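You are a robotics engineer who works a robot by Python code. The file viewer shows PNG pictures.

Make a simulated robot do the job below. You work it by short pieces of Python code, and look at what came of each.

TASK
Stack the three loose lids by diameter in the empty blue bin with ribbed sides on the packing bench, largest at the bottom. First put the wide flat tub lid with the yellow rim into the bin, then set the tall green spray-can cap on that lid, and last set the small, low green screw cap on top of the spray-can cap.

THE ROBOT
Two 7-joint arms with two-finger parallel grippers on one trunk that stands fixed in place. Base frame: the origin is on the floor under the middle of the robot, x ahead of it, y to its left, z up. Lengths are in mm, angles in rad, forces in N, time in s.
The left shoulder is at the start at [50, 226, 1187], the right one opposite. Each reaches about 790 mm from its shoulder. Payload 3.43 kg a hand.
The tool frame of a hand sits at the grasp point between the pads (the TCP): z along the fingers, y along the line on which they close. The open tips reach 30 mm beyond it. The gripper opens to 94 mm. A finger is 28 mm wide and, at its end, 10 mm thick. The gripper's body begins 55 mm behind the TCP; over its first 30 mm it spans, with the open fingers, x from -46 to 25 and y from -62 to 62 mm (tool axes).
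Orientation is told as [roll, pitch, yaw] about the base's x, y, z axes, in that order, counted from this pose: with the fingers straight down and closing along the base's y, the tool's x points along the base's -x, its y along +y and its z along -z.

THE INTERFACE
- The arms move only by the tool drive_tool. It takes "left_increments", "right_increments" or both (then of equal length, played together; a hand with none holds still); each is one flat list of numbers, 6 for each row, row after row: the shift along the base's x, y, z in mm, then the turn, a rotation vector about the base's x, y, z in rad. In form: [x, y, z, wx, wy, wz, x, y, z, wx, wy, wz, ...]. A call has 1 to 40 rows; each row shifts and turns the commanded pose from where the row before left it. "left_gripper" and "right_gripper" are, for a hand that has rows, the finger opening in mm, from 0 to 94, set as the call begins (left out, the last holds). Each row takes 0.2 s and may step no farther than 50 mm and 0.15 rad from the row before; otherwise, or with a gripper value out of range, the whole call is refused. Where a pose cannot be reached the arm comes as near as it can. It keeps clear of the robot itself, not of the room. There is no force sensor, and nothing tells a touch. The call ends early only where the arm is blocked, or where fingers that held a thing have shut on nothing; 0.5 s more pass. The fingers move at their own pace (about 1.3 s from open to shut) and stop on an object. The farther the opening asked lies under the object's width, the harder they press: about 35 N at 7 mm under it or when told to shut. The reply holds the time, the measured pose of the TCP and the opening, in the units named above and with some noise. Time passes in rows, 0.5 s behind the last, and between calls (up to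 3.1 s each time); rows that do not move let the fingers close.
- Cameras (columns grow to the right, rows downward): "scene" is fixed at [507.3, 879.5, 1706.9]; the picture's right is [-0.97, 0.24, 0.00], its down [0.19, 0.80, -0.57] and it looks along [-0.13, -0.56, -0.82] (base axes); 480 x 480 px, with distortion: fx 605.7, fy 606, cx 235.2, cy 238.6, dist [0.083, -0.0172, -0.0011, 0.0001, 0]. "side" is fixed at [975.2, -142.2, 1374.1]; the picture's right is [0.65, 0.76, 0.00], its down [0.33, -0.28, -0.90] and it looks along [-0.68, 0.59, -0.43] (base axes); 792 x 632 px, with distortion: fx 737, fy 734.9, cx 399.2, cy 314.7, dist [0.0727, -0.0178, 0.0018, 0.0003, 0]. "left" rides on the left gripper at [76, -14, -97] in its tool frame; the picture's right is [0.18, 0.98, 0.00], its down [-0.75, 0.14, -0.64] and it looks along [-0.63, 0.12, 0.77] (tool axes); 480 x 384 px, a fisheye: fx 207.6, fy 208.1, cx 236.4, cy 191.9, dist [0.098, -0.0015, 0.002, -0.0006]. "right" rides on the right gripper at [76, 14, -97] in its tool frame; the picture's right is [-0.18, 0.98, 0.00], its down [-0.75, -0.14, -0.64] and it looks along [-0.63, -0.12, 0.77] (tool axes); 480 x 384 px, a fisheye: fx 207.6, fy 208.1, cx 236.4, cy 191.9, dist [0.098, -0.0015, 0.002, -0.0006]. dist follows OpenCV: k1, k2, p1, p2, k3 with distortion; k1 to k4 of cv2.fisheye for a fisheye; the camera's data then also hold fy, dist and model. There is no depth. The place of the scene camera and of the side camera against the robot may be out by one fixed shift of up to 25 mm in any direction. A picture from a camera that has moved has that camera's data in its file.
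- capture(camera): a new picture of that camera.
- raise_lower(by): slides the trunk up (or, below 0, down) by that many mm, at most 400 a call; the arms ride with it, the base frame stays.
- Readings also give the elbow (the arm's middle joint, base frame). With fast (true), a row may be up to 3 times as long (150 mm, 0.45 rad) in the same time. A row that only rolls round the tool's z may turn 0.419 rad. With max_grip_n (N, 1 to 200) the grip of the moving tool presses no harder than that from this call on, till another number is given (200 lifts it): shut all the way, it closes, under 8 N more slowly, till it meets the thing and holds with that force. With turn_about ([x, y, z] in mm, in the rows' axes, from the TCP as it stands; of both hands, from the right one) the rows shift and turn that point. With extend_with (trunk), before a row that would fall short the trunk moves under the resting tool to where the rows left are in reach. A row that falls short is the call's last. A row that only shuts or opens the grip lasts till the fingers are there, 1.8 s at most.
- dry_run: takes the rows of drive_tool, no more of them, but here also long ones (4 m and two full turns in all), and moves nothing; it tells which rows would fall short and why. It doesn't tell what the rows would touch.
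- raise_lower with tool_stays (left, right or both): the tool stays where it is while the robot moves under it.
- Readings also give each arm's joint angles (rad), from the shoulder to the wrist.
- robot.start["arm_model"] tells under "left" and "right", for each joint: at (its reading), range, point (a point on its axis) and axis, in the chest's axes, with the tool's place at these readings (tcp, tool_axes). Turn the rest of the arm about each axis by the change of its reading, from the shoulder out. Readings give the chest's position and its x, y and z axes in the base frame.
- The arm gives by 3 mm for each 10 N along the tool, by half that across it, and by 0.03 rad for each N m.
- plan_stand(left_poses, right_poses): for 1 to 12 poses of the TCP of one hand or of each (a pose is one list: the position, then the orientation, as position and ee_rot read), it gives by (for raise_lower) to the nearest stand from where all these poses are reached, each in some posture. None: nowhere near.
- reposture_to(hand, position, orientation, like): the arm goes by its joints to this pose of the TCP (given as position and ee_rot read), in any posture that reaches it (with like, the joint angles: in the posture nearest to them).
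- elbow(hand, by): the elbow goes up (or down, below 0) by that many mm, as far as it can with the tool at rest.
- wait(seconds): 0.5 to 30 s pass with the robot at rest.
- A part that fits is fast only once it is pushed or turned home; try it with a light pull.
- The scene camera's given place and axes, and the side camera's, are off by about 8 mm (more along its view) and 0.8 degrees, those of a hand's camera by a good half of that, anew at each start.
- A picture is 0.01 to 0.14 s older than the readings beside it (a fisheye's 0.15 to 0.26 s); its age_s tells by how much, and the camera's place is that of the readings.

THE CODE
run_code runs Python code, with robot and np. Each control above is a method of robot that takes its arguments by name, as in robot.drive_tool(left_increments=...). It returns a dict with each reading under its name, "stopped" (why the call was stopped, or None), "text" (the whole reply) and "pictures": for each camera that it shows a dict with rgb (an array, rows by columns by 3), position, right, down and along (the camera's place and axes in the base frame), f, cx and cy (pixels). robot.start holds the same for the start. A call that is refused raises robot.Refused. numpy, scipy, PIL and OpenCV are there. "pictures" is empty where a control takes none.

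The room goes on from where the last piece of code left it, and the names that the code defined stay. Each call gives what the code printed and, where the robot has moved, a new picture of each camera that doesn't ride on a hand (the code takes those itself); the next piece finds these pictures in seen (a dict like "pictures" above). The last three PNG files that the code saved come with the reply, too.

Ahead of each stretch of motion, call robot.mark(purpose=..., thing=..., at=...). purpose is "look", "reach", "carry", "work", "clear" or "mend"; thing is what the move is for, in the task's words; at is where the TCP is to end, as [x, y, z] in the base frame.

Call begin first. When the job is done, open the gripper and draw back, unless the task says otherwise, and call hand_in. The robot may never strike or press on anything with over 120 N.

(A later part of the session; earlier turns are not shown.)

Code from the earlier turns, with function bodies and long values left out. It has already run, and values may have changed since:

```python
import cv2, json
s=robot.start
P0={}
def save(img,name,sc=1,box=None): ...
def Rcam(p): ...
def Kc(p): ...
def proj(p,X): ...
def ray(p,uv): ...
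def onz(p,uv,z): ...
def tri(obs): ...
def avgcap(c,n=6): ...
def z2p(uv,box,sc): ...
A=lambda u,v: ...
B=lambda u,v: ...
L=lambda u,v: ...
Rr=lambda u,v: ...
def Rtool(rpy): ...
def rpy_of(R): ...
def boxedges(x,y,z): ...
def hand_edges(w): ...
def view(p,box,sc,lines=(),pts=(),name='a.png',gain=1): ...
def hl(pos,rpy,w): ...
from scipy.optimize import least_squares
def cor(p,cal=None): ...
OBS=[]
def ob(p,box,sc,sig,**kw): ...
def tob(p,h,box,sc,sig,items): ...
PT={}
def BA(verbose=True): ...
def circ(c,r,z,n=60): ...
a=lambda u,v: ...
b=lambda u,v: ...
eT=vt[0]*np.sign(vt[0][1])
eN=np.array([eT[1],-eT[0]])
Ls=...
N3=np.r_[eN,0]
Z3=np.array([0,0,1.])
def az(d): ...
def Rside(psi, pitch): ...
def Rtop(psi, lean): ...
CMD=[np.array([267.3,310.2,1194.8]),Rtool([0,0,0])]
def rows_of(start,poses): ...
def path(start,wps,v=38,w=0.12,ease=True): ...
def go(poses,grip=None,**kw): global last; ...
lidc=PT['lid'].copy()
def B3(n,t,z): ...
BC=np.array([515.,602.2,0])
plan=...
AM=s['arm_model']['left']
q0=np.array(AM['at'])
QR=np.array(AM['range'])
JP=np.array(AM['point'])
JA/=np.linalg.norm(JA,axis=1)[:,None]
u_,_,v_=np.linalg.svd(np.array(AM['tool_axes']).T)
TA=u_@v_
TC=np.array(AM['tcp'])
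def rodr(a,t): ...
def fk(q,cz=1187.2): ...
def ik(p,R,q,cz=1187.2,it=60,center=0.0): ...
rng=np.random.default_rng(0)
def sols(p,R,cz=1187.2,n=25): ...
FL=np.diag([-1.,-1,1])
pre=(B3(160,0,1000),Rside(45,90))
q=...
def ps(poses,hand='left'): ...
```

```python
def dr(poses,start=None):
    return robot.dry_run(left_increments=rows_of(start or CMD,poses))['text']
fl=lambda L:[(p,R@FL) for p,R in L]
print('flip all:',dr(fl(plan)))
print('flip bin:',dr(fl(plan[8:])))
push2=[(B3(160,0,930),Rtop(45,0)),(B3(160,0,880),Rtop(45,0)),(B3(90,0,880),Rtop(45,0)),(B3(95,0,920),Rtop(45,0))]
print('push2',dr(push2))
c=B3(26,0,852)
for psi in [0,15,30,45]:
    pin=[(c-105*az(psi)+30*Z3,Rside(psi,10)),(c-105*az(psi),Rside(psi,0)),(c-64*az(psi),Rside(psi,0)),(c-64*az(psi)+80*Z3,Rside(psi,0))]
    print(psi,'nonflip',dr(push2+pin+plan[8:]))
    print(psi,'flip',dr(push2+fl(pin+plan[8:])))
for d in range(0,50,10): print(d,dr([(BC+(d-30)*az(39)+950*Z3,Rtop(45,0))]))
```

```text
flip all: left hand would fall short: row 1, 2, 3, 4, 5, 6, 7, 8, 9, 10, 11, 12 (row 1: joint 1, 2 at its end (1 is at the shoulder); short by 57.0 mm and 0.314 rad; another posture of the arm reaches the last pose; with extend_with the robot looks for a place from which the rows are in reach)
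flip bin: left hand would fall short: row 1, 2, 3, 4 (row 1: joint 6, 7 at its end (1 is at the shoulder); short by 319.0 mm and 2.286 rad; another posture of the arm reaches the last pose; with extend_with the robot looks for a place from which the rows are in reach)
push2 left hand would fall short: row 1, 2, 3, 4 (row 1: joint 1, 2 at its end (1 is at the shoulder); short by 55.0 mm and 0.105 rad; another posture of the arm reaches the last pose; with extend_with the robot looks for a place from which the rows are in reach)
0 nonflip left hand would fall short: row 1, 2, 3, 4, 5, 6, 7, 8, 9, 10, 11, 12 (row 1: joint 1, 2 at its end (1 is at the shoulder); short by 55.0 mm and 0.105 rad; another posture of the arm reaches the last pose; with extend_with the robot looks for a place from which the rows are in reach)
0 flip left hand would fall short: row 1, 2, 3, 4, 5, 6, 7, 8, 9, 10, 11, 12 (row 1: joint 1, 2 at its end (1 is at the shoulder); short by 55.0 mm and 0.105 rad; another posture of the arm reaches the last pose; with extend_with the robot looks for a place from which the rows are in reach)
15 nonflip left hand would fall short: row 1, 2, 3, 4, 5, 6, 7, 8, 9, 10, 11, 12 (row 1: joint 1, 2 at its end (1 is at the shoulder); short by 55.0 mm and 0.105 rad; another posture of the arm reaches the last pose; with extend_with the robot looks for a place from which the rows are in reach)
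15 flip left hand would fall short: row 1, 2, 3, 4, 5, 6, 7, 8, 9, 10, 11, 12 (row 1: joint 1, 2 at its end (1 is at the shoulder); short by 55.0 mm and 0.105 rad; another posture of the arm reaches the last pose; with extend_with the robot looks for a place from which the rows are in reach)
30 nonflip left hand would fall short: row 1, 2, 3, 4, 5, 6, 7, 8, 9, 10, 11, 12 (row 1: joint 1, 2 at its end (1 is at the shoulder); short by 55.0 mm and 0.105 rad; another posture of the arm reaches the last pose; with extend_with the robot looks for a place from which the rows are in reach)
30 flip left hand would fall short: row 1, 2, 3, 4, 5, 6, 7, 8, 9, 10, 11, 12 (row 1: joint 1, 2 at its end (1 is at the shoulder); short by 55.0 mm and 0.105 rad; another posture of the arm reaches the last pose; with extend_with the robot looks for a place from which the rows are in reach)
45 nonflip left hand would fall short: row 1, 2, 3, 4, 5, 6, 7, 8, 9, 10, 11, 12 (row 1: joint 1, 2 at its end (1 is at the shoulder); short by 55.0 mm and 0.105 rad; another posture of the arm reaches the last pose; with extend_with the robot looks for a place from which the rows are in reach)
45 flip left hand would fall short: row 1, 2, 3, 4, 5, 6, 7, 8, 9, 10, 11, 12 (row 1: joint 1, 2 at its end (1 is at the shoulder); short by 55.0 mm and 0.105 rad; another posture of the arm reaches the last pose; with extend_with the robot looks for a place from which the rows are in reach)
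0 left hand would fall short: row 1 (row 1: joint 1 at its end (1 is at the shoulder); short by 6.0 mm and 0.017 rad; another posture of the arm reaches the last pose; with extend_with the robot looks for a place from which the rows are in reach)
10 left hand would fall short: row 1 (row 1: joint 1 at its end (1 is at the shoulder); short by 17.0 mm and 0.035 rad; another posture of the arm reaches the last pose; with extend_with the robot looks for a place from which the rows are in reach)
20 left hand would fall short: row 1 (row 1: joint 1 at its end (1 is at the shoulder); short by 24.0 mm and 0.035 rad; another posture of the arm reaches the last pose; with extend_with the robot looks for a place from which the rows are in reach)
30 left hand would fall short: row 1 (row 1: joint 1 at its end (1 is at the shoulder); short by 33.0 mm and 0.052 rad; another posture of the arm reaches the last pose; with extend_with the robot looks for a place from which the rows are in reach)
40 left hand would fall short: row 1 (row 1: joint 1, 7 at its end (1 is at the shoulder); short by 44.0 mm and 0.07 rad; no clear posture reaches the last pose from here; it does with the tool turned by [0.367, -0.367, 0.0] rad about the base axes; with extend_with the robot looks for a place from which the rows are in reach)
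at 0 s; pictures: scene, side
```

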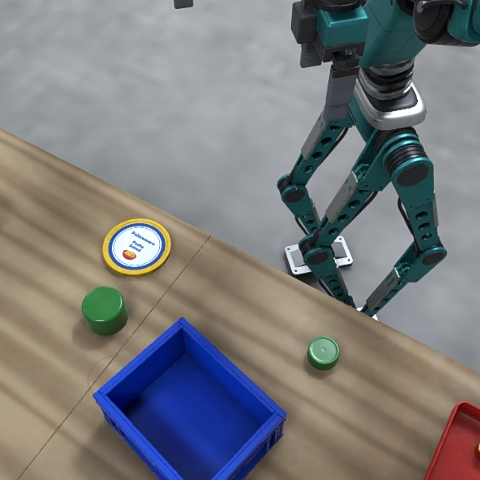

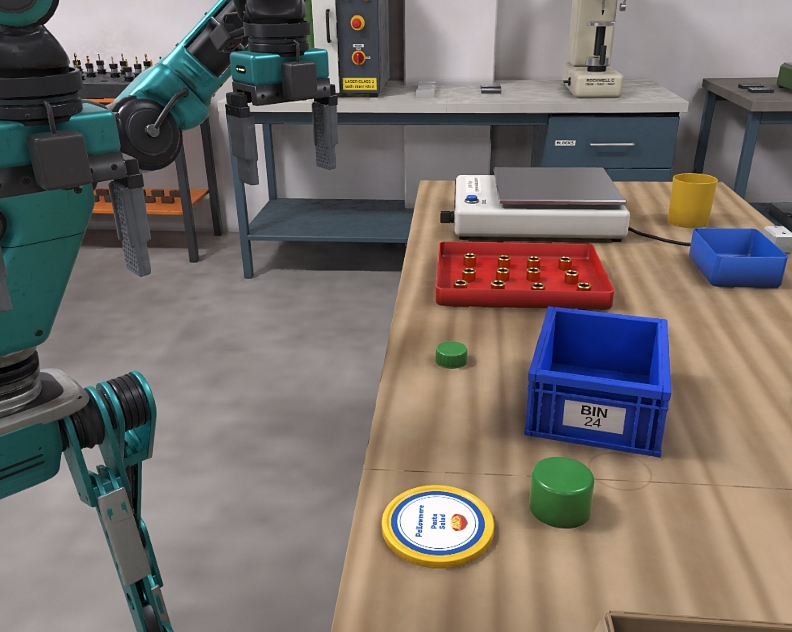

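```python
q=q0.copy()
for p,R in path(tuple(CMD),push2[:1],v=15,w=.05): q,e,pts=ik(p,R,q,it=8)
print('model of controller from start',q,e)
def mkplan(psi,pp=80):
    a_=az(psi); L0=np.r_[lidc[:2],0]; L1=L0-a_*(88.8-25)/(a_@N3)
    return [(L0+70*a_+960*Z3,Rside(psi,pp)),(L0+72*a_+881*Z3,Rside(psi,pp)),(L1+63*a_+881*Z3,Rside(psi,pp)),(L1+45*a_+915*Z3,Rside(psi,pp-15)),(L1-95*a_+900*Z3,Rside(psi,20)),(L1-112*a_+852*Z3,Rside(psi,0)),(L1-66*a_+852*Z3,Rside(psi,0)),(L1-70*a_+930*Z3,Rside(psi,0))]+plan[8:]
def rclear(pts,p,cz):
    lo=np.array([384,-45,1150.])+(cz-1187.2)*Z3; hi=np.array([455,79,1400.])+(cz-1187.2)*Z3
    X=np.vstack([np.linspace(pts[3],pts[5],8),np.linspace(pts[5],p,6)])
    return np.linalg.norm(X-np.clip(X,lo,hi),axis=1).min()
for cz in [1187.2,1117,1067]:
  for psi in [25,35,45]:
    pl=mkplan(psi)
    for q3 in [-1.1,-.6,-.1]:
        q,e,pts=ik(*pl[0],[1.2,.3,q3,.7,-q3,-1.6,-.9],cz); qs=[q];es=[e];cl=[];el=[]
        for p,R in path(pl[0],pl[1:],v=25,w=.08):
            q,e,pts=ik(p,R,q,cz,it=6); qs.append(q); es.append(e); cl.append(rclear(pts,p,cz)); el.append(pts[3])
        qs=np.array(qs); el=np.array(el)
        print(cz,psi,q3,'err',round(max(es)),'q6',qs[:,5].min().round(2),qs[:,5].max().round(2),'q2min',qs[:,1].min().round(2),'q4min',qs[:,3].min().round(2),'clear',round(min(cl)),'low elbow',el[el[:,2].argmin()].round())
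```

```text
model of controller from start [-1.15  2.57  0.57  0.9  -0.75  1.1  -2.25] 163.67499459273768
1187.2 25 -1.1 err 19 q6 -2.01 -1.42 q2min 0.54 q4min 0.63 clear 149 low elbow [190. 396. 977.]
1187.2 25 -0.6 err 0 q6 -1.93 -1.53 q2min 0.41 q4min 0.63 clear 149 low elbow [100. 387. 934.]
1187.2 25 -0.1 err 0 q6 -1.86 -1.13 q2min 0.17 q4min 0.63 clear 149 low elbow [ 65. 281. 888.]
1187.2 35 -1.1 err 29 q6 -2.01 -1.44 q2min 0.47 q4min 0.62 clear 126 low elbow [208. 346. 956.]
1187.2 35 -0.6 err 11 q6 -2.01 -1.59 q2min 0.42 q4min 0.62 clear 126 low elbow [163. 345. 931.]
1187.2 35 -0.1 err 0 q6 -1.87 -1.48 q2min 0.2 q4min 0.62 clear 126 low elbow [ 73. 305. 894.]
1187.2 45 -1.1 err 99 q6 -2.01 -1.47 q2min 0.3 q4min 0.63 clear 112 low elbow [197. 313. 935.]
1187.2 45 -0.6 err 19 q6 -2.01 -1.63 q2min 0.28 q4min 0.63 clear 112 low elbow [188. 291. 924.]
1187.2 45 -0.1 err 0 q6 -1.96 -1.64 q2min 0.18 q4min 0.63 clear 112 low elbow [132. 267. 897.]
1117 25 -1.1 err 45 q6 -2.01 -1.56 q2min 0.57 q4min 0.69 clear 115 low elbow [214. 410. 938.]
1117 25 -0.6 err 15 q6 -2.01 -1.67 q2min 0.44 q4min 0.69 clear 116 low elbow [134. 407. 887.]
1117 25 -0.1 err 13 q6 -2.01 -1.32 q2min 0.23 q4min 0.69 clear 116 low elbow [117. 321. 836.]
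1117 35 -1.1 err 97 q6 -2.01 -1.59 q2min 0.41 q4min 0.69 clear 80 low elbow [206. 339. 881.]
1117 35 -0.6 err 23 q6 -2.01 -1.75 q2min 0.41 q4min 0.69 clear 80 low elbow [182. 358. 876.]
1117 35 -0.1 err 17 q6 -2.01 -1.67 q2min 0.21 q4min 0.69 clear 80 low elbow [119. 333. 841.]
1117 45 -1.1 err 110 q6 -2.01 -1.36 q2min -0.18 q4min 0.69 clear 52 low elbow [ 289.  383. 1013.]
1117 45 -0.6 err 88 q6 -2.01 -1.78 q2min 0.24 q4min 0.69 clear 54 low elbow [176. 293. 848.]
1117 45 -0.1 err 29 q6 -2.01 -1.78 q2min 0.21 q4min 0.69 clear 54 low elbow [164. 287. 841.]
1067 25 -1.1 err 52 q6 -2.01 -1.66 q2min 0.46 q4min 0.58 clear 107 low elbow [225. 366. 862.]
1067 25 -0.6 err 28 q6 -2.01 -1.77 q2min 0.42 q4min 0.58 clear 107 low elbow [220. 366. 857.]
1067 25 -0.1 err 51 q6 -2.01 -1.71 q2min 0.28 q4min 0.58 clear 107 low elbow [144. 410. 844.]
1067 35 -1.1 err 204 q6 -2.01 -1.45 q2min 0.05 q4min 0.58 clear 63 low elbow [270. 418. 981.]
1067 35 -0.6 err 104 q6 -2.01 -1.84 q2min 0.3 q4min 0.58 clear 63 low elbow [184. 356. 827.]
1067 35 -0.1 err 98 q6 -2.01 -1.84 q2min 0.3 q4min 0.58 clear 63 low elbow [181. 354. 824.]
1067 45 -1.1 err 67 q6 -2.01 -1.44 q2min -0.19 q4min 0.58 clear 20 low elbow [283. 406. 992.]
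1067 45 -0.6 err 92 q6 -2.01 -1.44 q2min -0.19 q4min 0.58 clear 20 low elbow [286. 364. 933.]
1067 45 -0.1 err 99 q6 -2.01 -1.44 q2min -0.19 q4min 0.58 clear 20 low elbow [288. 336. 913.]
at 0 s; pictures: none, as the robot has not moved
```

```python
PSI=30; a_=az(PSI); L0=np.r_[lidc[:2],0]
pre=(L0+55*a_+990*Z3,Rside(PSI,72))
ql,e,pts=ik(*pre,[1.0,.3,-.35,1.1,.35,-1.8,-.9]); print(ql,e,pts[3])
pl=mkplan(PSI); q=ql.copy(); qs=[];es=[]
for p,R in path(pre,pl[1:],v=25,w=.08):
    q,e,pts=ik(p,R,q,it=6); qs.append(q); es.append(e)
print(max(es),np.min(qs,0),np.max(qs,0))
if max(es)<1:
    robot.mark(purpose='reach',thing='wide flat tub lid with the yellow rim',at=[float(x) for x in pl[1][0]])
    try:
        r=robot.reposture_to(hand='left',position=[float(x) for x in pre[0]],orientation=[float(x) for x in rpy_of(pre[1])],like=[float(x) for x in ql])
        print(r['text']); last=r; CMD[0],CMD[1]=pre
    except robot.Refused as ex: print('refused',ex)
```

```text
[ 0.94  0.37 -0.34  1.3   0.35 -1.87 -0.91] 1.0229811428395367e-08 [ 291.57  329.4  1033.61]
1.247682474432693e-05 [ 0.08  0.32 -1.05  0.63 -1.27 -1.89 -0.97] [ 1.14  0.53  0.23  2.16  0.38 -1.5   0.14]
time: 5.5
left_position: [597.4, 310.2, 989.9]
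left_ee_rot: [0.317, -0.003, -1.045]
left_opening: 93.9
left_joint angles: [0.937, 0.377, -0.346, 1.3, 0.367, -1.869, -0.894]
left_elbow: [291.2, 329.9, 1034.3]
right_position: [409.1, 17.0, 1180.0]
right_ee_rot: [0.0, 0.0, 0.0]
right_opening: 94.2
right_joint angles: [1.944, 0.171, -1.442, 1.468, -1.216, 1.789, -1.782]
right_elbow: [329.0, -256.8, 1299.0]
trunk travel left (down, up): [-215.0, 52.0]
chest position: [-0.3, 0.8, 1187.5]
chest axes: [[1.0, 0.0, 0.0], [0.0, 1.0, -0.0001], [0.0, 0.0001, 1.0]]
at 6 s; pictures: scene, side
```

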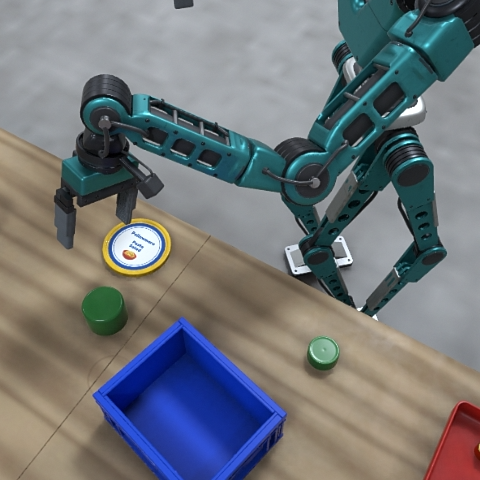

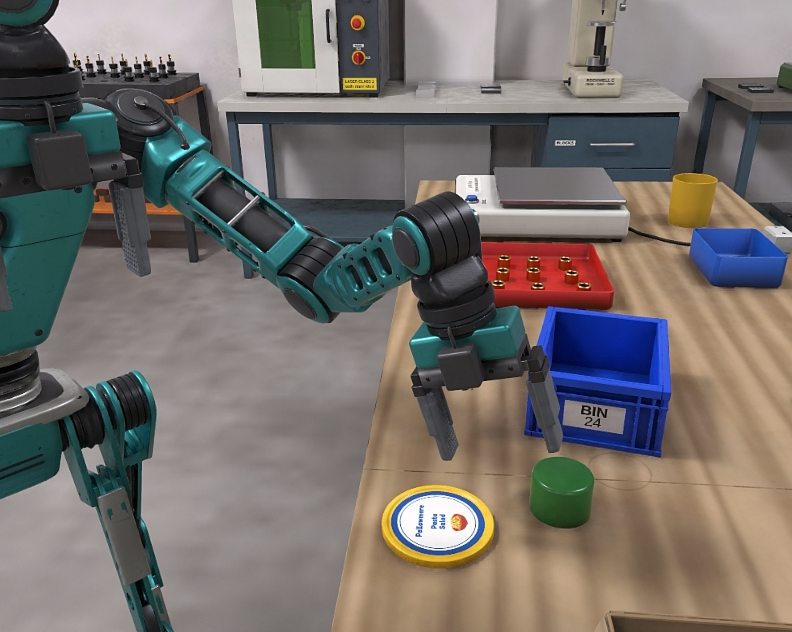

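```python
def snap(n=5,cams=('scene','side','left')):
    P={}
    for c in cams: P[c]=avgcap(c,n); P[c]['cam']=c
    return P
# tool pose out of the averaged hand-camera pose
CAMR=None
def toolpose(p):
    al=np.array([-.6307,.1172,.7671]); rt=np.array([.1827,.9832,0]); Rc=np.array([rt,np.cross(al,rt),al])
    R=Rcam(p).T@Rc; return p['position']-R@np.array([76.5,-14.1,-97]),R
P1=snap(8)
print(toolpose(P0['left'])[0],rpy_of(toolpose(P0['left'])[1])*1000)
print(toolpose(P1['left'])[0],rpy_of(toolpose(P1['left'])[1])*1000, CMD[0],rpy_of(CMD[1])*1000)
h1=(np.array(last['left_position']),Rtool(last['left_ee_rot']),94.)
H=hl(h1[0],last['left_ee_rot'],94)
view(cor(P1['side']),(395,330,595,480),6,H,name='a.png')
view(cor(P1['scene']),(40,150,190,280),7,H,name='b.png')
view(cor(P1['left']),(0,0,480,384),3,Ls[:4],pts=[PT[n] for n in PT],name='c.png')
print(dr(pl[1:]))
```

```text
[ 266.09  310.58 1193.77] [-0.12 -0.91 -0.07]
[597.77 308.56 989.31] [  316.12    -5.42 -1041.39] [598.26 308.78 990.  ] [  314.16     0.   -1047.2 ]
every row is in reach
at 6 s; pictures: scene, side, a.png, b.png, c.png
```

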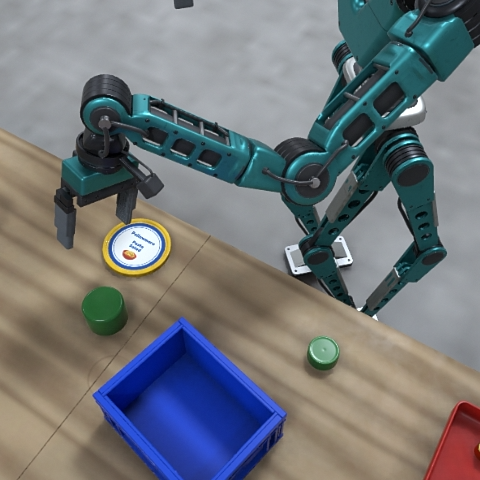

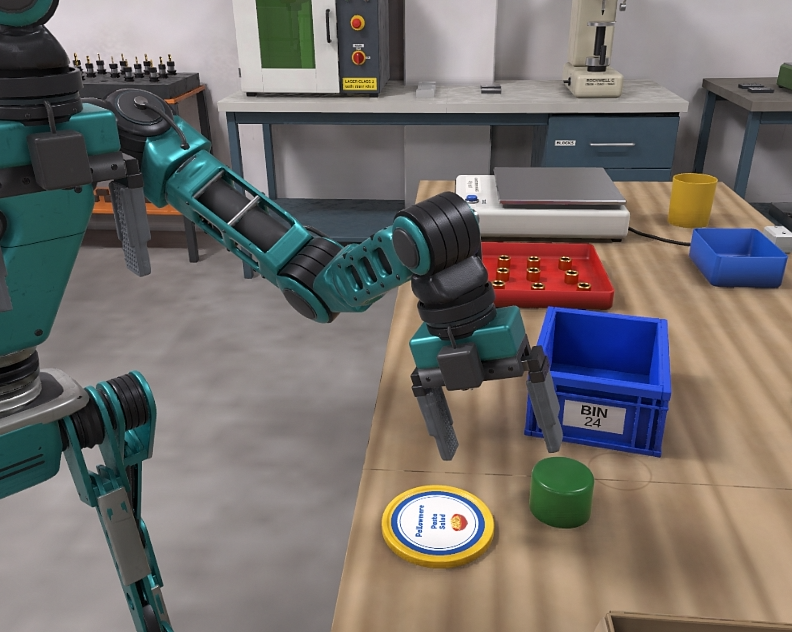

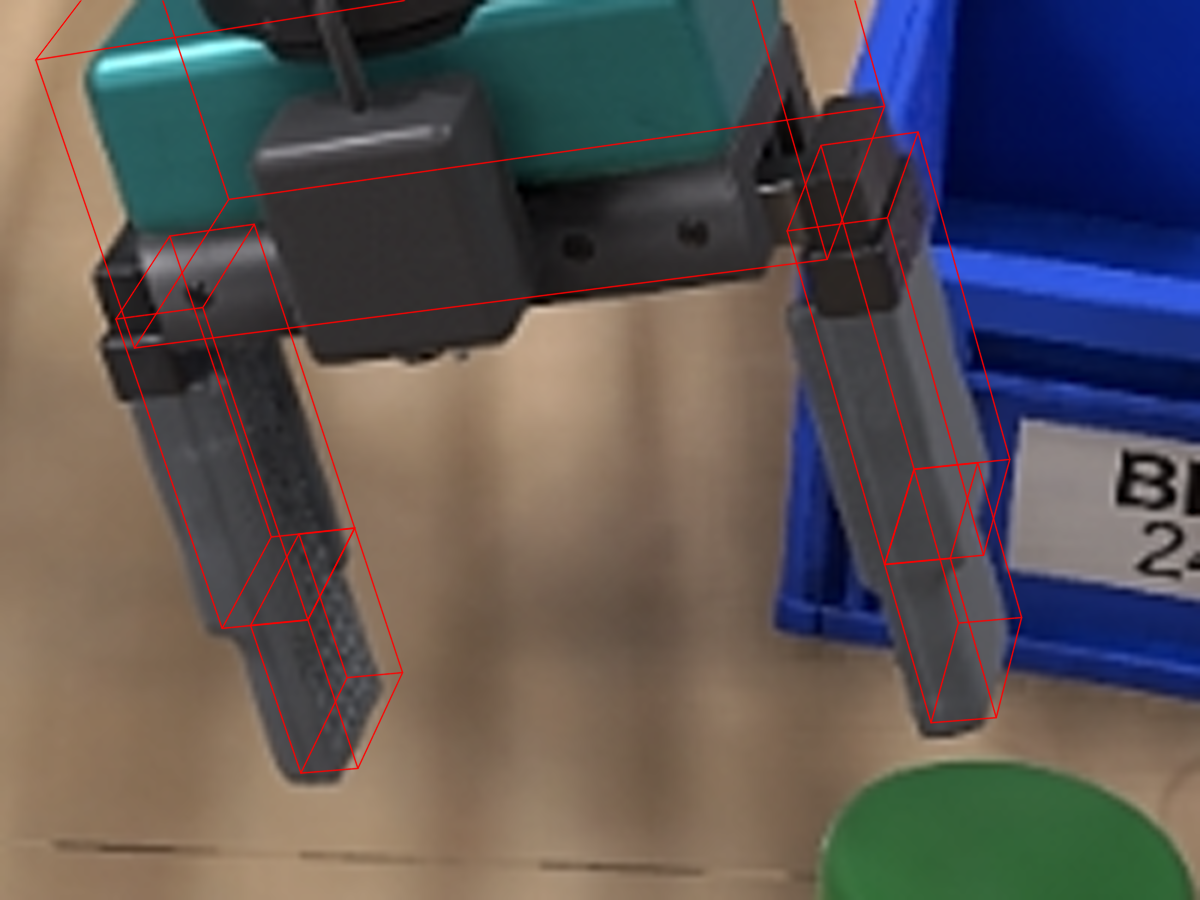

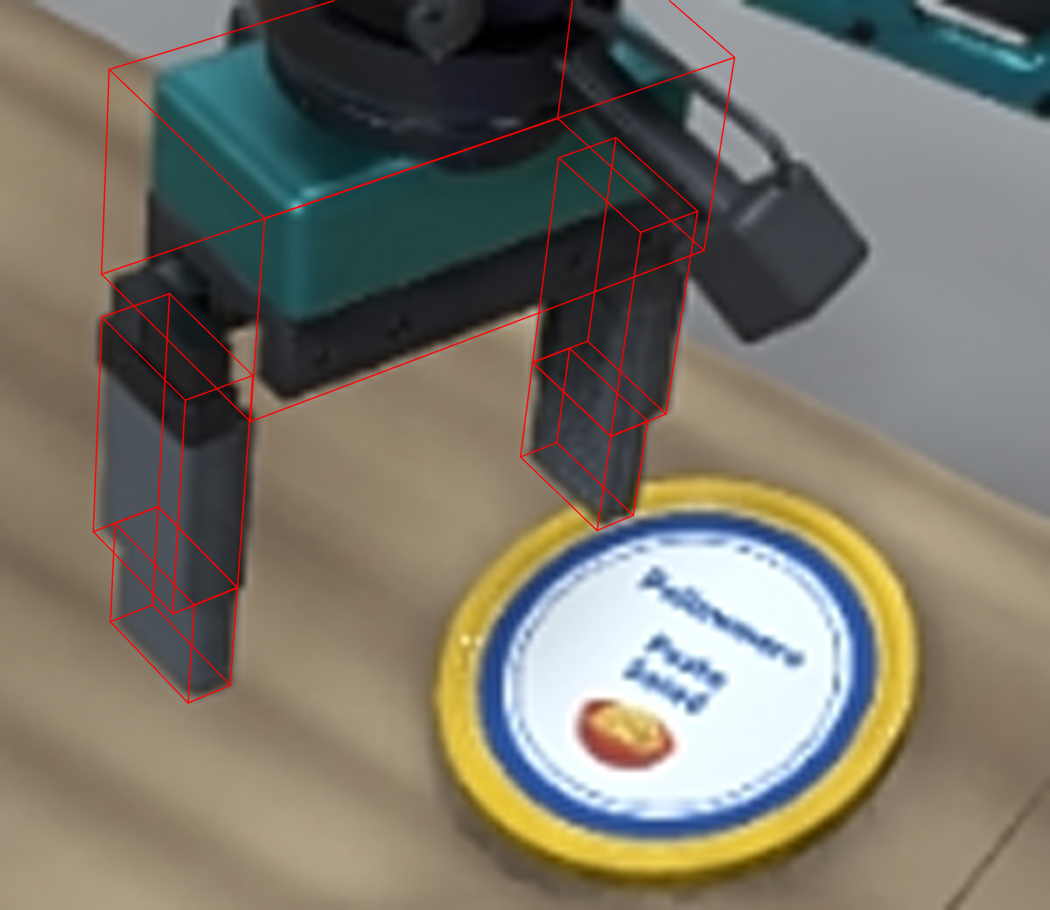

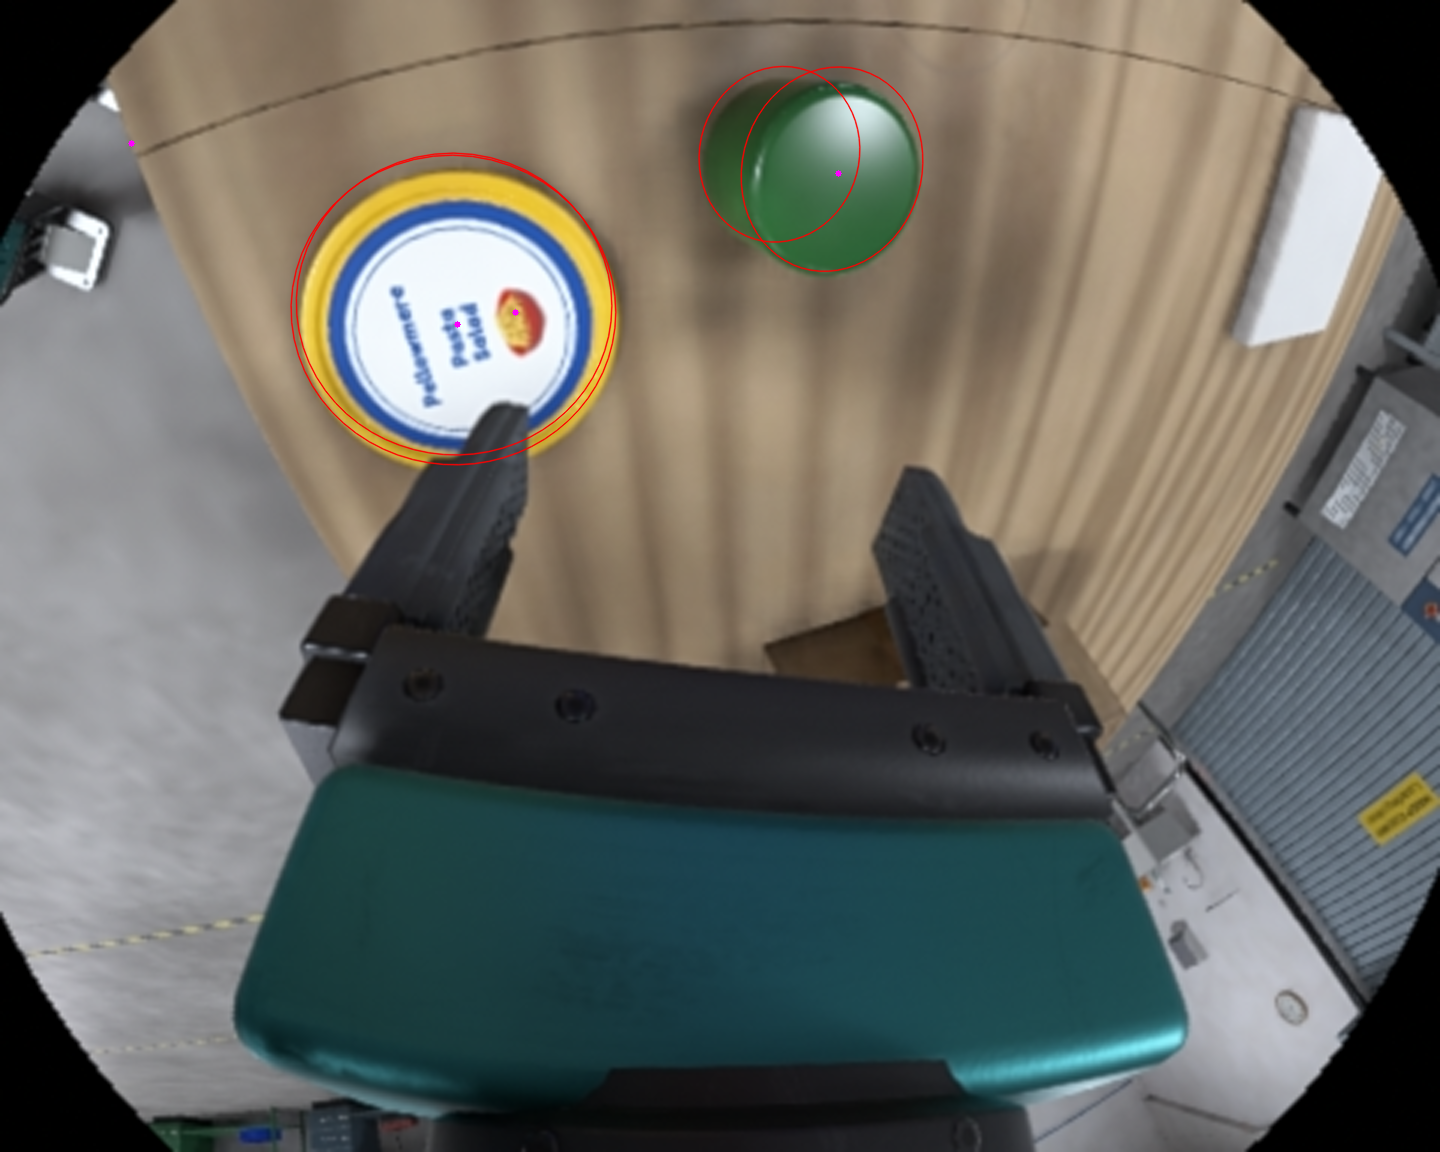

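```python
def ringfit(p,c,z,r0=48.5,rr=(46,51.5),show=False):
    # outer edge of the blue ring (blue -> yellow), sub-pixel
    img=p['rgb'].astype(np.float32); out=[]
    for t in np.linspace(0,2*np.pi,72,endpoint=False):
        r=np.linspace(r0-6,r0+6,49); X=np.c_[c[0]+r*np.cos(t),c[1]+r*np.sin(t),np.full(49,z)]; uv=proj(p,X).astype(np.float32)
        v=cv2.remap(img,uv[None,:,0],uv[None,:,1],cv2.INTER_LINEAR)[0]; g=v[:,0]-v[:,2]
        i0=g.argmin(); i1=i0+g[i0:].argmax()
        if g[i0]>-25 or g[i1]<80: continue
        h=(g[i0]+g[i1])/2; k=i0+np.argmax(g[i0:]>h); f=(h-g[k-1])/(g[k]-g[k-1]); out.append(uv[k-1]*(1-f)+uv[k]*f)
    uv=np.array(out); X=onz(p,uv,z)
    so=least_squares(lambda v:np.hypot(X[:,0]-v[0],X[:,1]-v[1])-v[2],[c[0],c[1],r0],loss='soft_l1',f_scale=.3)
    return so.x,len(uv),so.fun.std()
for nm,p in [('scene',P0['scene']),('side',P0['side']),('left0',P0['left']),('left1',P1['left'])]:
    v=ringfit(cor(p),PT['lid'],854)[0]; print(nm,ringfit(cor(p),v,854))
v=ringfit(cor(P1['left']),v,854)[0]
OBS.append((P1['left'],'lid',proj(cor(P1['left']),[v[0],v[1],854])[0],.5))
ob(P1['left'],(0,0),3,.6,logo=(520,322),seam=(138,156))
ob(P1['left'],(0,0),3,1,spray=(838,182))
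tob(P1['side'],h1,(395,330),6,.6,[(('tip',-1),(338,735)),(('tip',1),(966,684))])
tob(P1['scene'],h1,(40,150),7,.6,[(('tip',1),(176,650)),(('tip',-1),(582,483)),(('scr',0,1),(325,357)),(('scr',1,1),(399,326)),(('scr',1,-1),(575,259))])
BA()
for nm,p in [('scene',P0['scene']),('side',P0['side']),('left0',P0['left']),('left1',P1['left'])]:
    print(nm,ringfit(cor(p),PT['lid'],PT['lid'][2]))
```

```text
scene (array([551.12, 280.58,  48.53]), 72, np.float64(0.14654930508536573))
side (array([550.53, 280.9 ,  48.57]), 72, np.float64(0.11848775606349764))
left0 (array([551.4 , 280.84,  48.21]), 69, np.float64(0.14157875424704203))
left1 (array([554.64, 278.49,  48.37]), 63, np.float64(0.07443432087219101))
cost 116.78813383592096 132
{'scene': array([ 0.65,  3.68, -0.72, -5.44, 10.07,  5.25]), 'side': array([-0.8 , -0.89, -8.53, -3.51,  5.57, -8.67]), 'left': array([ -2.22,   4.49, -11.55,  -2.11,  -1.19, -11.76]), 'right': array([ 6.06, -2.65, -9.47,  9.74,  1.99,  0.03]), 'shift': array([9.09, 9.18, 0.65])}
g [ 13.63  47.54  30.09  39.1   21.5   24.43 -63.73]
b1 [502.36 476.22 849.65] [0.76 0.88 1.08]
b2 [636.86 561.71 849.77] [0.85 1.15 1.11]
b3 [396.11 643.47 849.47] [1.27 1.4  1.2 ]
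c1 [502.06 476.65 937.89] [0.6  0.65 0.94]
c2 [636.08 562.3  938.  ] [0.71 0.77 0.96]
c3 [395.67 644.03 938.  ] [0.79 0.84 1.04]
c4 [529.88 729.28 938.23] [1.09 1.54 1.09]
f1 [137.53 726.89 871.94] [1.42 2.07 1.76]
f10 [105.97 876.74 871.98] [1.65 2.71 1.8 ]
f12 [188.93 956.09 872.17] [1.6  2.93 1.79]
f2 [183.72 774.28 871.99] [1.4  2.2  1.75]
f3 [238.09 817.64 872.02] [1.38 2.3  1.74]
f4 [290.88 877.04 871.95] [1.39 2.49 1.74]
f5 [107.97 778.72 872.07] [1.53 2.31 1.78]
f8 [240.09 909.   872.08] [1.48 2.67 1.77]
lid [552.35 280.52 856.3 ] [0.48 0.46 0.98]
logo [567.86 295.61 856.63] [0.5  0.49 0.99]
seam [425.13 282.15 849.13] [0.61 0.56 1.05]
small [304.75 542.08 869.85] [0.79 0.87 1.27]
spray [615.7  401.13 892.78] [0.56 0.61 0.97]
  big ('right', 'c1') [0.63 2.46]
scene (array([552.36, 280.85,  48.58]), 72, np.float64(0.1721789288553539))
side (array([551.97, 281.23,  48.49]), 72, np.float64(0.1025396641584324))
left0 (array([551.63, 279.82,  48.43]), 68, np.float64(0.15441503975073984))
left1 (array([552.66, 279.39,  48.45]), 63, np.float64(0.07560250180641251))
at 6 s; pictures: none, as the robot has not moved
```

```python
def at(X,R,t): return (np.array(X,float)-R@np.array(t,float),R)
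fl3=lambda v:[float(x) for x in v]
lidc=np.array([552.4,280.2,856.3]); L0=np.r_[lidc[:2],0]; ZT=849.3
Rp=Rside(PSI,72); W=36; TIP=(0,-(W/2+10),30)
tgt=at(L0+68*a_+(ZT+11)*Z3,Rp,TIP); print(tgt[0])
ps_=path(tuple(CMD),[(tgt[0]+35*Z3-2*a_,Rp),tgt],v=20); print(len(ps_),dr(ps_))
robot.mark(purpose='reach',thing='wide flat tub lid with the yellow rim',at=fl3(tgt[0]-8*Z3))
go(ps_,W)
P2=snap()
def hnow(): return (np.array(last['left_position']),Rtool(last['left_ee_rot']),last['left_opening'])
h2=hnow(); H=hl(h2[0],last['left_ee_rot'],h2[2]); LL=[circ(lidc,58,ZT),circ(lidc,58,ZT+8)]
view(cor(P2['side']),(420,440,570,590),7,H+LL,name='a.png')
view(cor(P2['scene']),(60,200,180,300),9,H+LL,name='b.png')
view(cor(P2['left']),(40,60,340,260),4,H+LL,name='c.png')
```

```text
[626.32 322.88 897.48]
7 every row is in reach
time: 7.3
left_position: [625.9, 323.5, 895.9]
left_ee_rot: [0.313, -0.004, -1.045]
left_opening: 35.6
left_joint angles: [0.897, 0.34, -0.377, 1.021, 0.333, -1.567, -0.941]
left_elbow: [286.4, 320.5, 1020.6]
right_position: [409.2, 17.0, 1180.0]
right_ee_rot: [0.0, 0.0, 0.0]
right_opening: 94.2
right_joint angles: [1.944, 0.171, -1.442, 1.468, -1.216, 1.789, -1.782]
right_elbow: [329.0, -256.8, 1299.0]
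left joints allow a turn about the tool's z of: [2.269, -4.538]
trunk travel left (down, up): [-215.0, 52.0]
chest position: [-0.3, 0.8, 1187.5]
chest axes: [[1.0, 0.0, 0.0], [0.0, 1.0, 0.0], [0.0, 0.0, 1.0]]
cmd [626.32 322.88 897.48] [ 0.31  0.   -1.05] stopped None
at 7 s; pictures: scene, side, a.png, b.png, c.png
```

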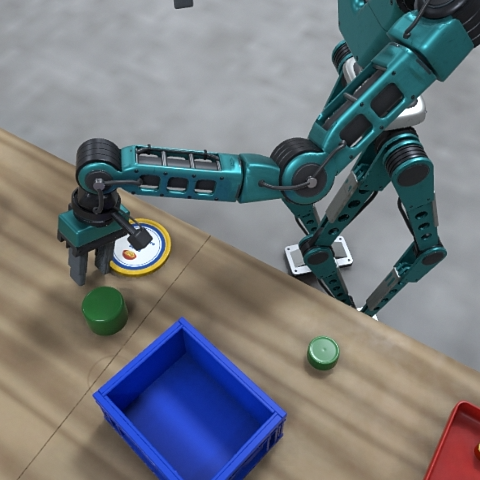

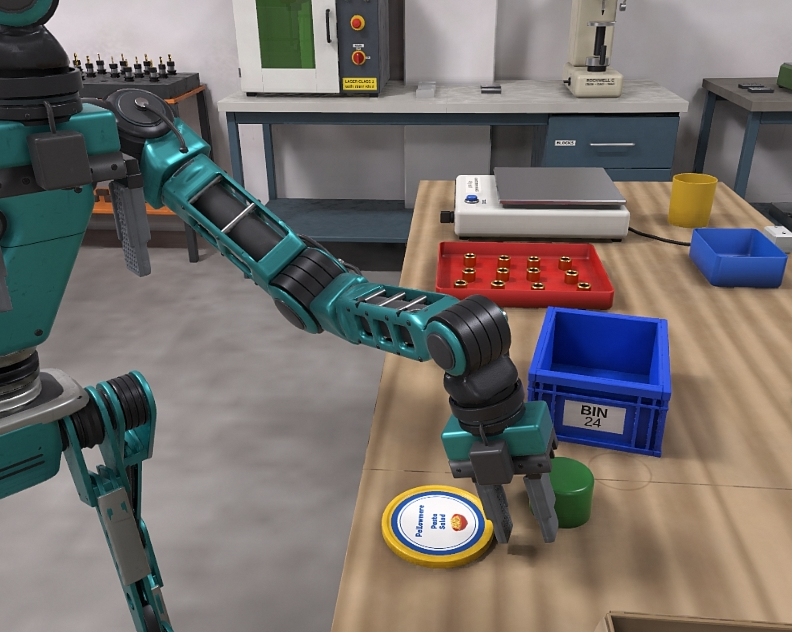

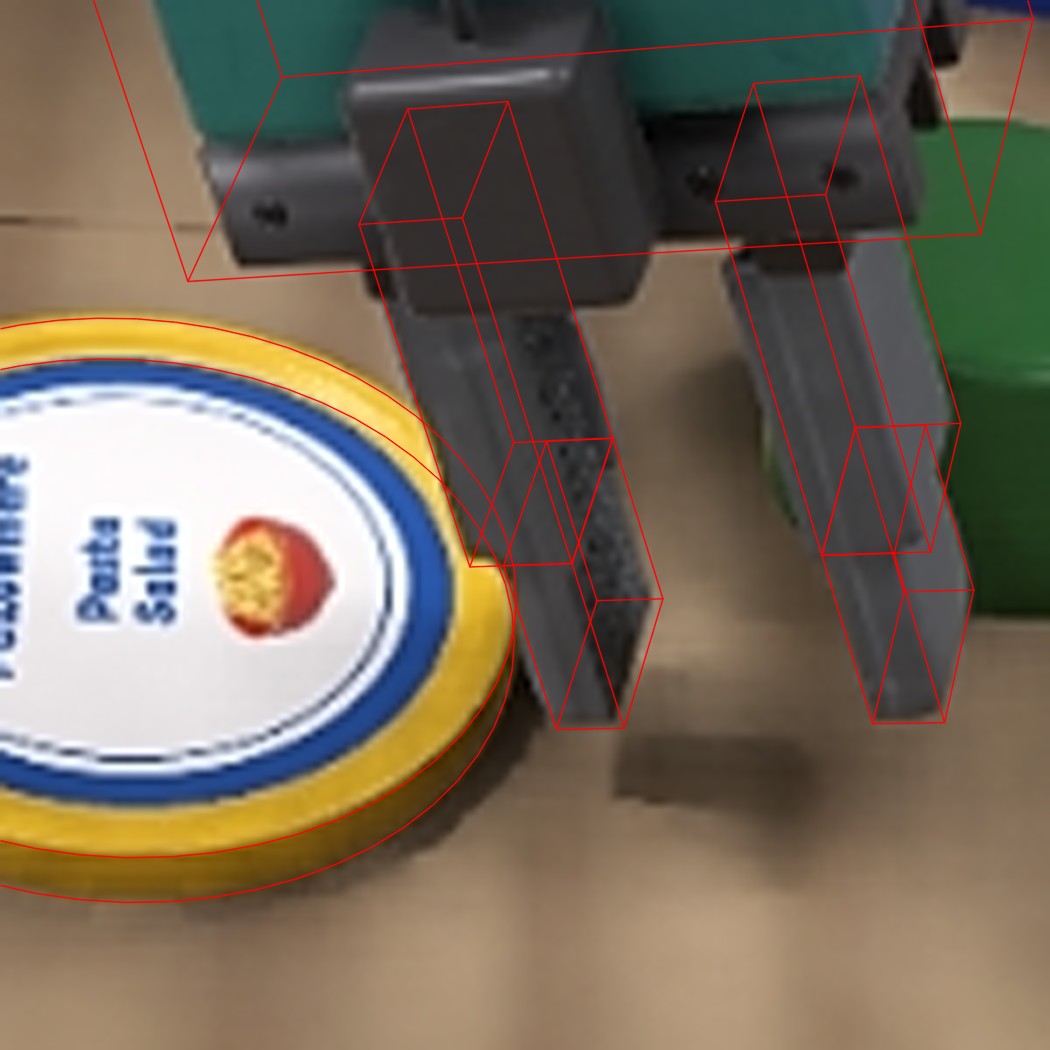

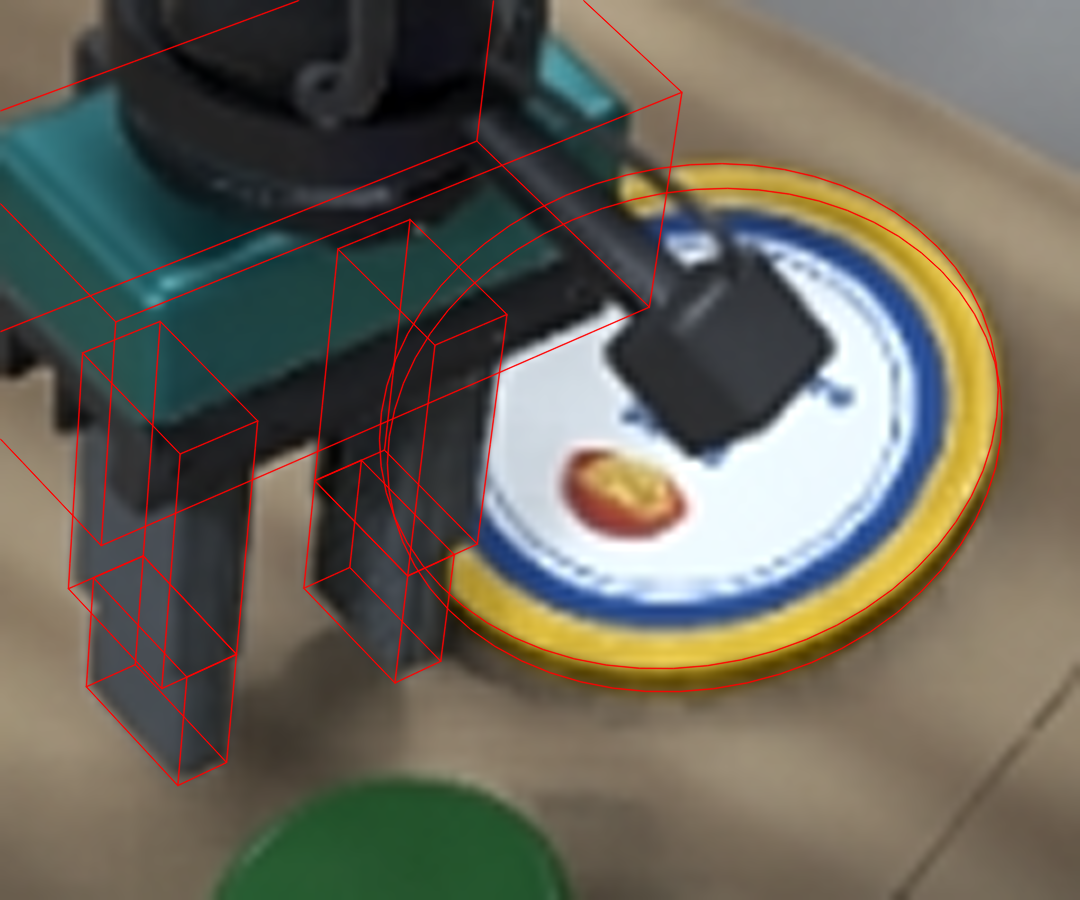

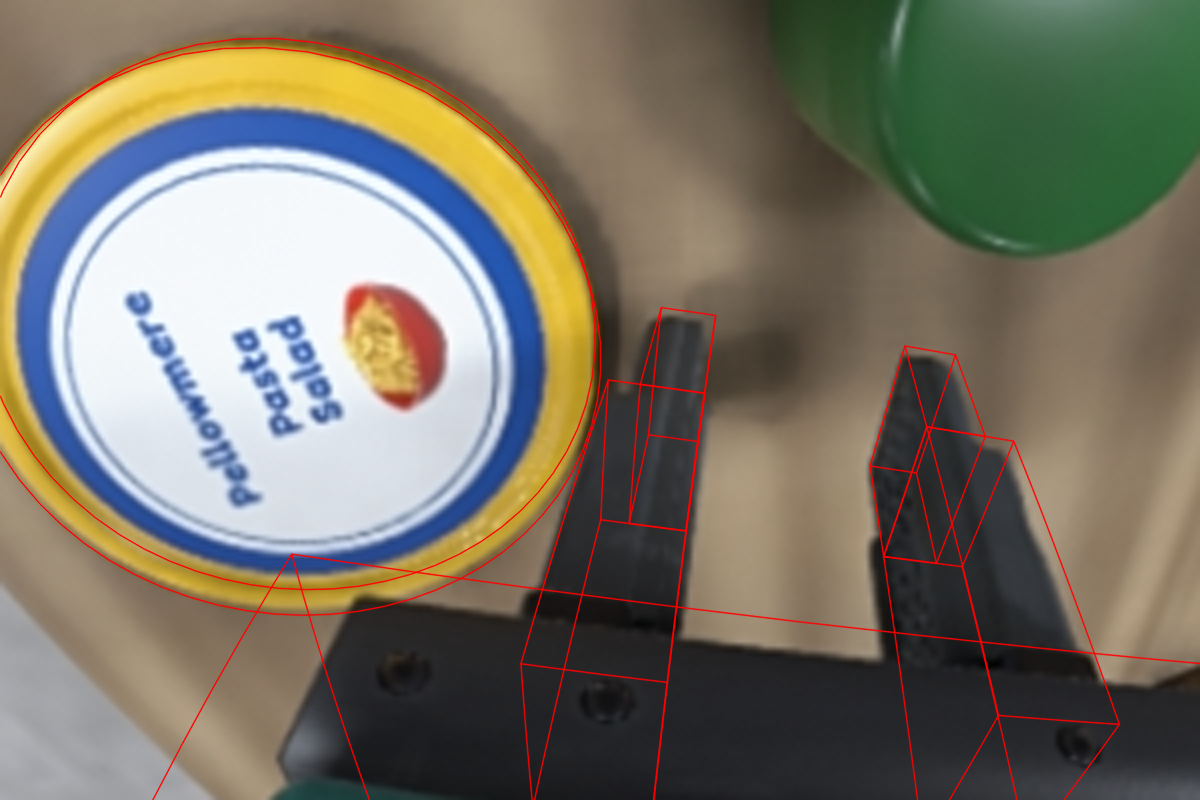

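```python
v=ringfit(cor(P2['left']),lidc,856.3); print(v)
C={c:cor(P0[c]) for c in P0}
E=np.vstack([onz(C['scene'],[a(292,0),a(562,143),a(1160,447),(0,128),(479,372)],ZT),onz(C['side'],[b(116,0),b(0,583),(331,631),(419,181)],ZT)])
print(E[:,:2]@eN); D0=(E[:,:2]@eN).mean()
nl=lidc[:2]@eN-D0; dist=(nl-25)/(a_@N3); print(nl,dist)
L1=L0-dist*a_
p1=at(L0+65*a_+(ZT+2.8)*Z3,Rp,TIP); p2=at(L1+59.7*a_+(ZT+2.8)*Z3,Rp,TIP)
ps_=path(tuple(CMD),[p1],v=5,ease=False)+path(p1,[p2],v=8); print(len(ps_),dr(ps_))
robot.mark(purpose='work',thing='wide flat tub lid with the yellow rim',at=fl3(p2[0]))
go(ps_)
P3=snap(); h3=hnow()
for c in P3:
    v=ringfit(cor(P3[c]),L1,856.3); v=ringfit(cor(P3[c]),v[0],856.3); print(c,v,v[0][:2]@eN-D0)
LL=[circ(L1,58,ZT),circ(L1,58,ZT+8)]
view(cor(P3['left']),(0,0,480,384),2,LL,name='c.png')
```

```text
(array([551.78, 281.07,  47.89]), 72, np.float64(0.051256699871565475))
[498.79 501.19 500.65 500.97 500.19 501.25 500.15 499.69 499.66]
88.14134692517649 65.39727122051185
13 every row is in reach
time: 10.2
left_position: [560.7, 285.4, 889.2]
left_ee_rot: [0.314, -0.004, -1.044]
left_opening: 35.3
left_joint angles: [0.672, 0.379, -0.368, 1.435, 0.328, -1.733, -0.798]
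left_elbow: [242.7, 333.3, 975.6]
right_position: [409.1, 16.9, 1180.0]
right_ee_rot: [0.0, 0.0, 0.0]
right_opening: 94.2
right_joint angles: [1.944, 0.171, -1.442, 1.468, -1.216, 1.789, -1.782]
right_elbow: [329.0, -256.8, 1299.0]
left joints allow a turn about the tool's z of: [2.618, -4.014]
trunk travel left (down, up): [-215.0, 52.0]
chest position: [-0.3, 0.8, 1187.5]
chest axes: [[1.0, 0.0, 0.0001], [0.0, 1.0, 0.0], [-0.0001, 0.0, 1.0]]
cmd [562.5  286.03 889.28] [ 0.31  0.   -1.05] stopped None
scene (array([493.72, 247.7 ,  48.74]), 32, np.float64(0.11033073370521303)) 23.696316216892285
side (array([493.02, 248.44,  48.52]), 56, np.float64(0.10810754479266349)) 23.72903215156242
left (array([493.35, 247.87,  48.71]), 67, np.float64(0.0902682130463792)) 23.557685392007727
at 10 s; pictures: scene, side, c.png
```

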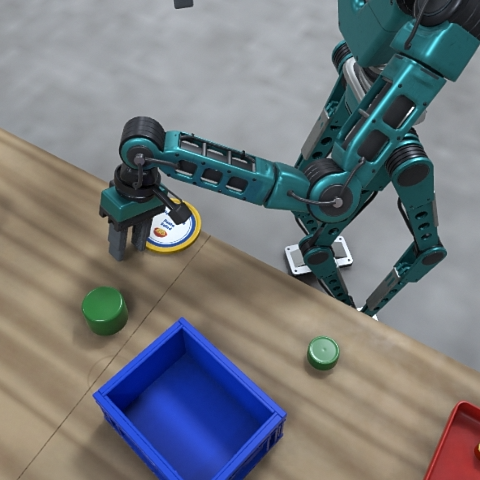

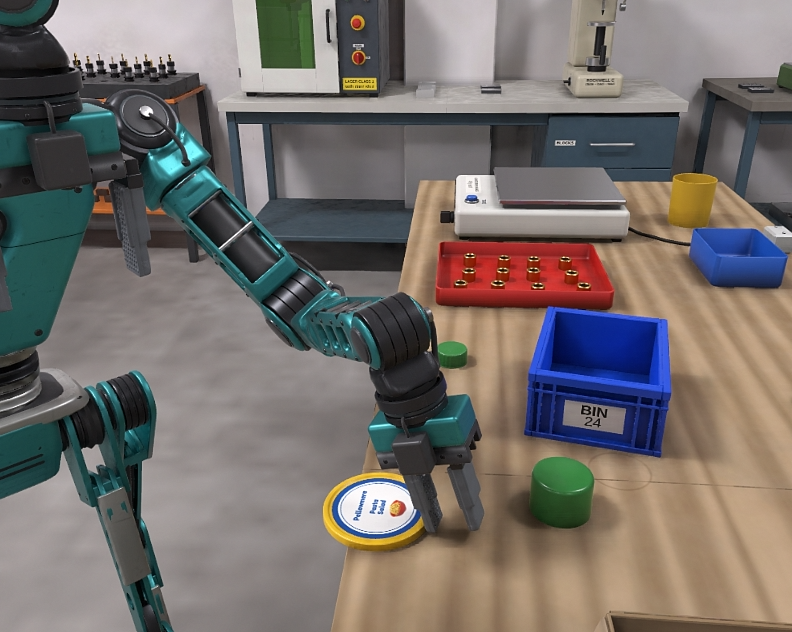

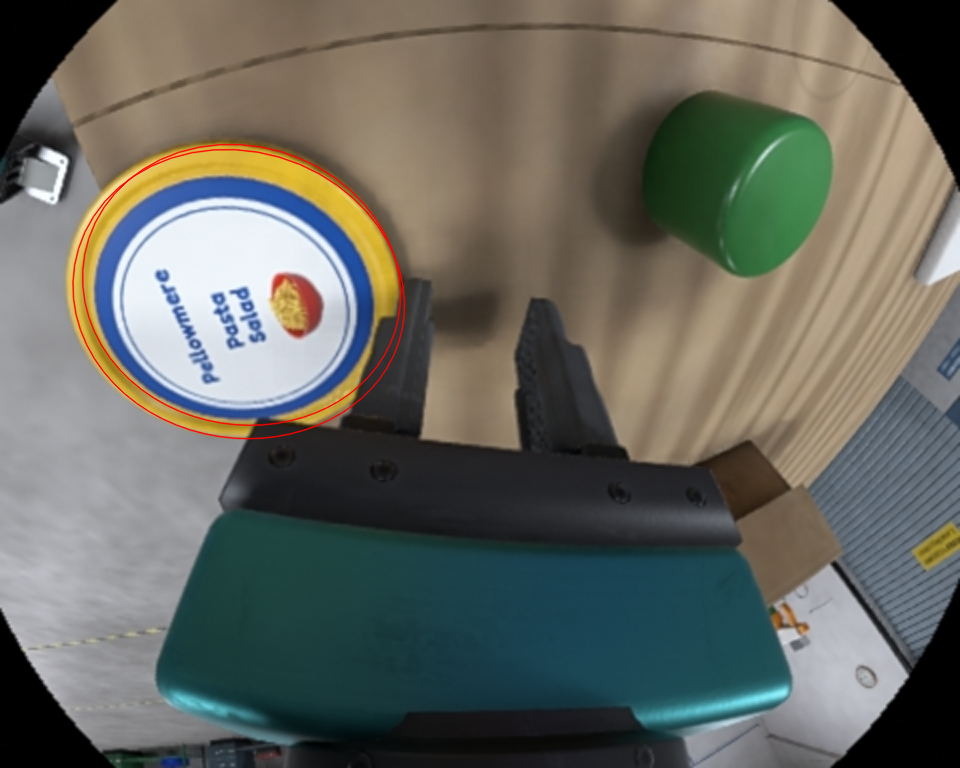

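```python
L1=np.array([493.4,248.0,0])
wps=[at(L1+61*a_+(ZT+20)*Z3,Rside(PSI,70),TIP),at(L1+10*a_+(ZT+40)*Z3,Rside(PSI,48),TIP),at(L1-62*a_+(ZT+28)*Z3,Rside(PSI,17),TIP),at(L1-75*a_+(ZT+3)*Z3,Rside(PSI,7),TIP),(L1-100*a_+853.5*Z3,Rside(PSI,0))]
ps_=path(tuple(CMD),wps,v=25,w=.1); pinch=(L1-64.5*a_+853.5*Z3,Rside(PSI,0))
t=dr(ps_+[pinch]); print(len(ps_),t)
for p,R in ps_:
    x=p+R@np.array(TIP); print(round((x-L1)@a_),round(x[2]-ZT),end=' | ')
if t.startswith('every'):
    robot.mark(purpose='reach',thing='wide flat tub lid with the yellow rim',at=fl3(pinch[0]))
    go(ps_)
    P4=snap(); h4=hnow(); H=hl(h4[0],last['left_ee_rot'],h4[2]); LL=[circ(L1,58,ZT),circ(L1,58,ZT+8)]
    EL=[np.array([np.r_[eN*D0+eT*t_,ZT] for t_ in np.linspace(-400,100,60)])]
    view(cor(P4['left']),(120,40,360,240),5,H[:48]+LL+EL,name='c.png')
    view(cor(P4['side']),(220,420,450,570),5,H[:48]+LL+EL,name='a.png')
    view(cor(P4['scene']),(120,140,270,270),7,H[:48]+LL+EL,name='b.png')
```

```text
15 every row is in reach
62 12 | 60 24 | 50 32 | 34 37 | 17 40 | 4 40 | -10 39 | -24 37 | -38 35 | -51 32 | -61 28 | -71 18 | -75 1 | -72 -15 | -70 -24 | time: 13.6
left_position: [406.2, 196.3, 852.8]
left_ee_rot: [1.571, 0.003, -1.046]
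left_opening: 35.5
left_joint angles: [0.113, 0.469, -1.058, 1.789, -1.243, -1.567, 0.133]
left_elbow: [88.3, 349.0, 911.8]
right_position: [409.2, 17.0, 1180.1]
right_ee_rot: [0.0, 0.0, 0.0]
right_opening: 94.2
right_joint angles: [1.944, 0.171, -1.442, 1.468, -1.216, 1.789, -1.782]
right_elbow: [329.0, -256.8, 1299.0]
left joints allow a turn about the tool's z of: [3.316, -2.793]
trunk travel left (down, up): [-215.0, 52.0]
chest position: [-0.3, 0.8, 1187.5]
chest axes: [[1.0, 0.0, 0.0], [0.0, 1.0, 0.0], [0.0, 0.0, 1.0]]
cmd [406.8 198.  853.5] [ 1.57 -0.   -1.05] stopped None
at 14 s; pictures: scene, side, c.png, a.png, b.png
```

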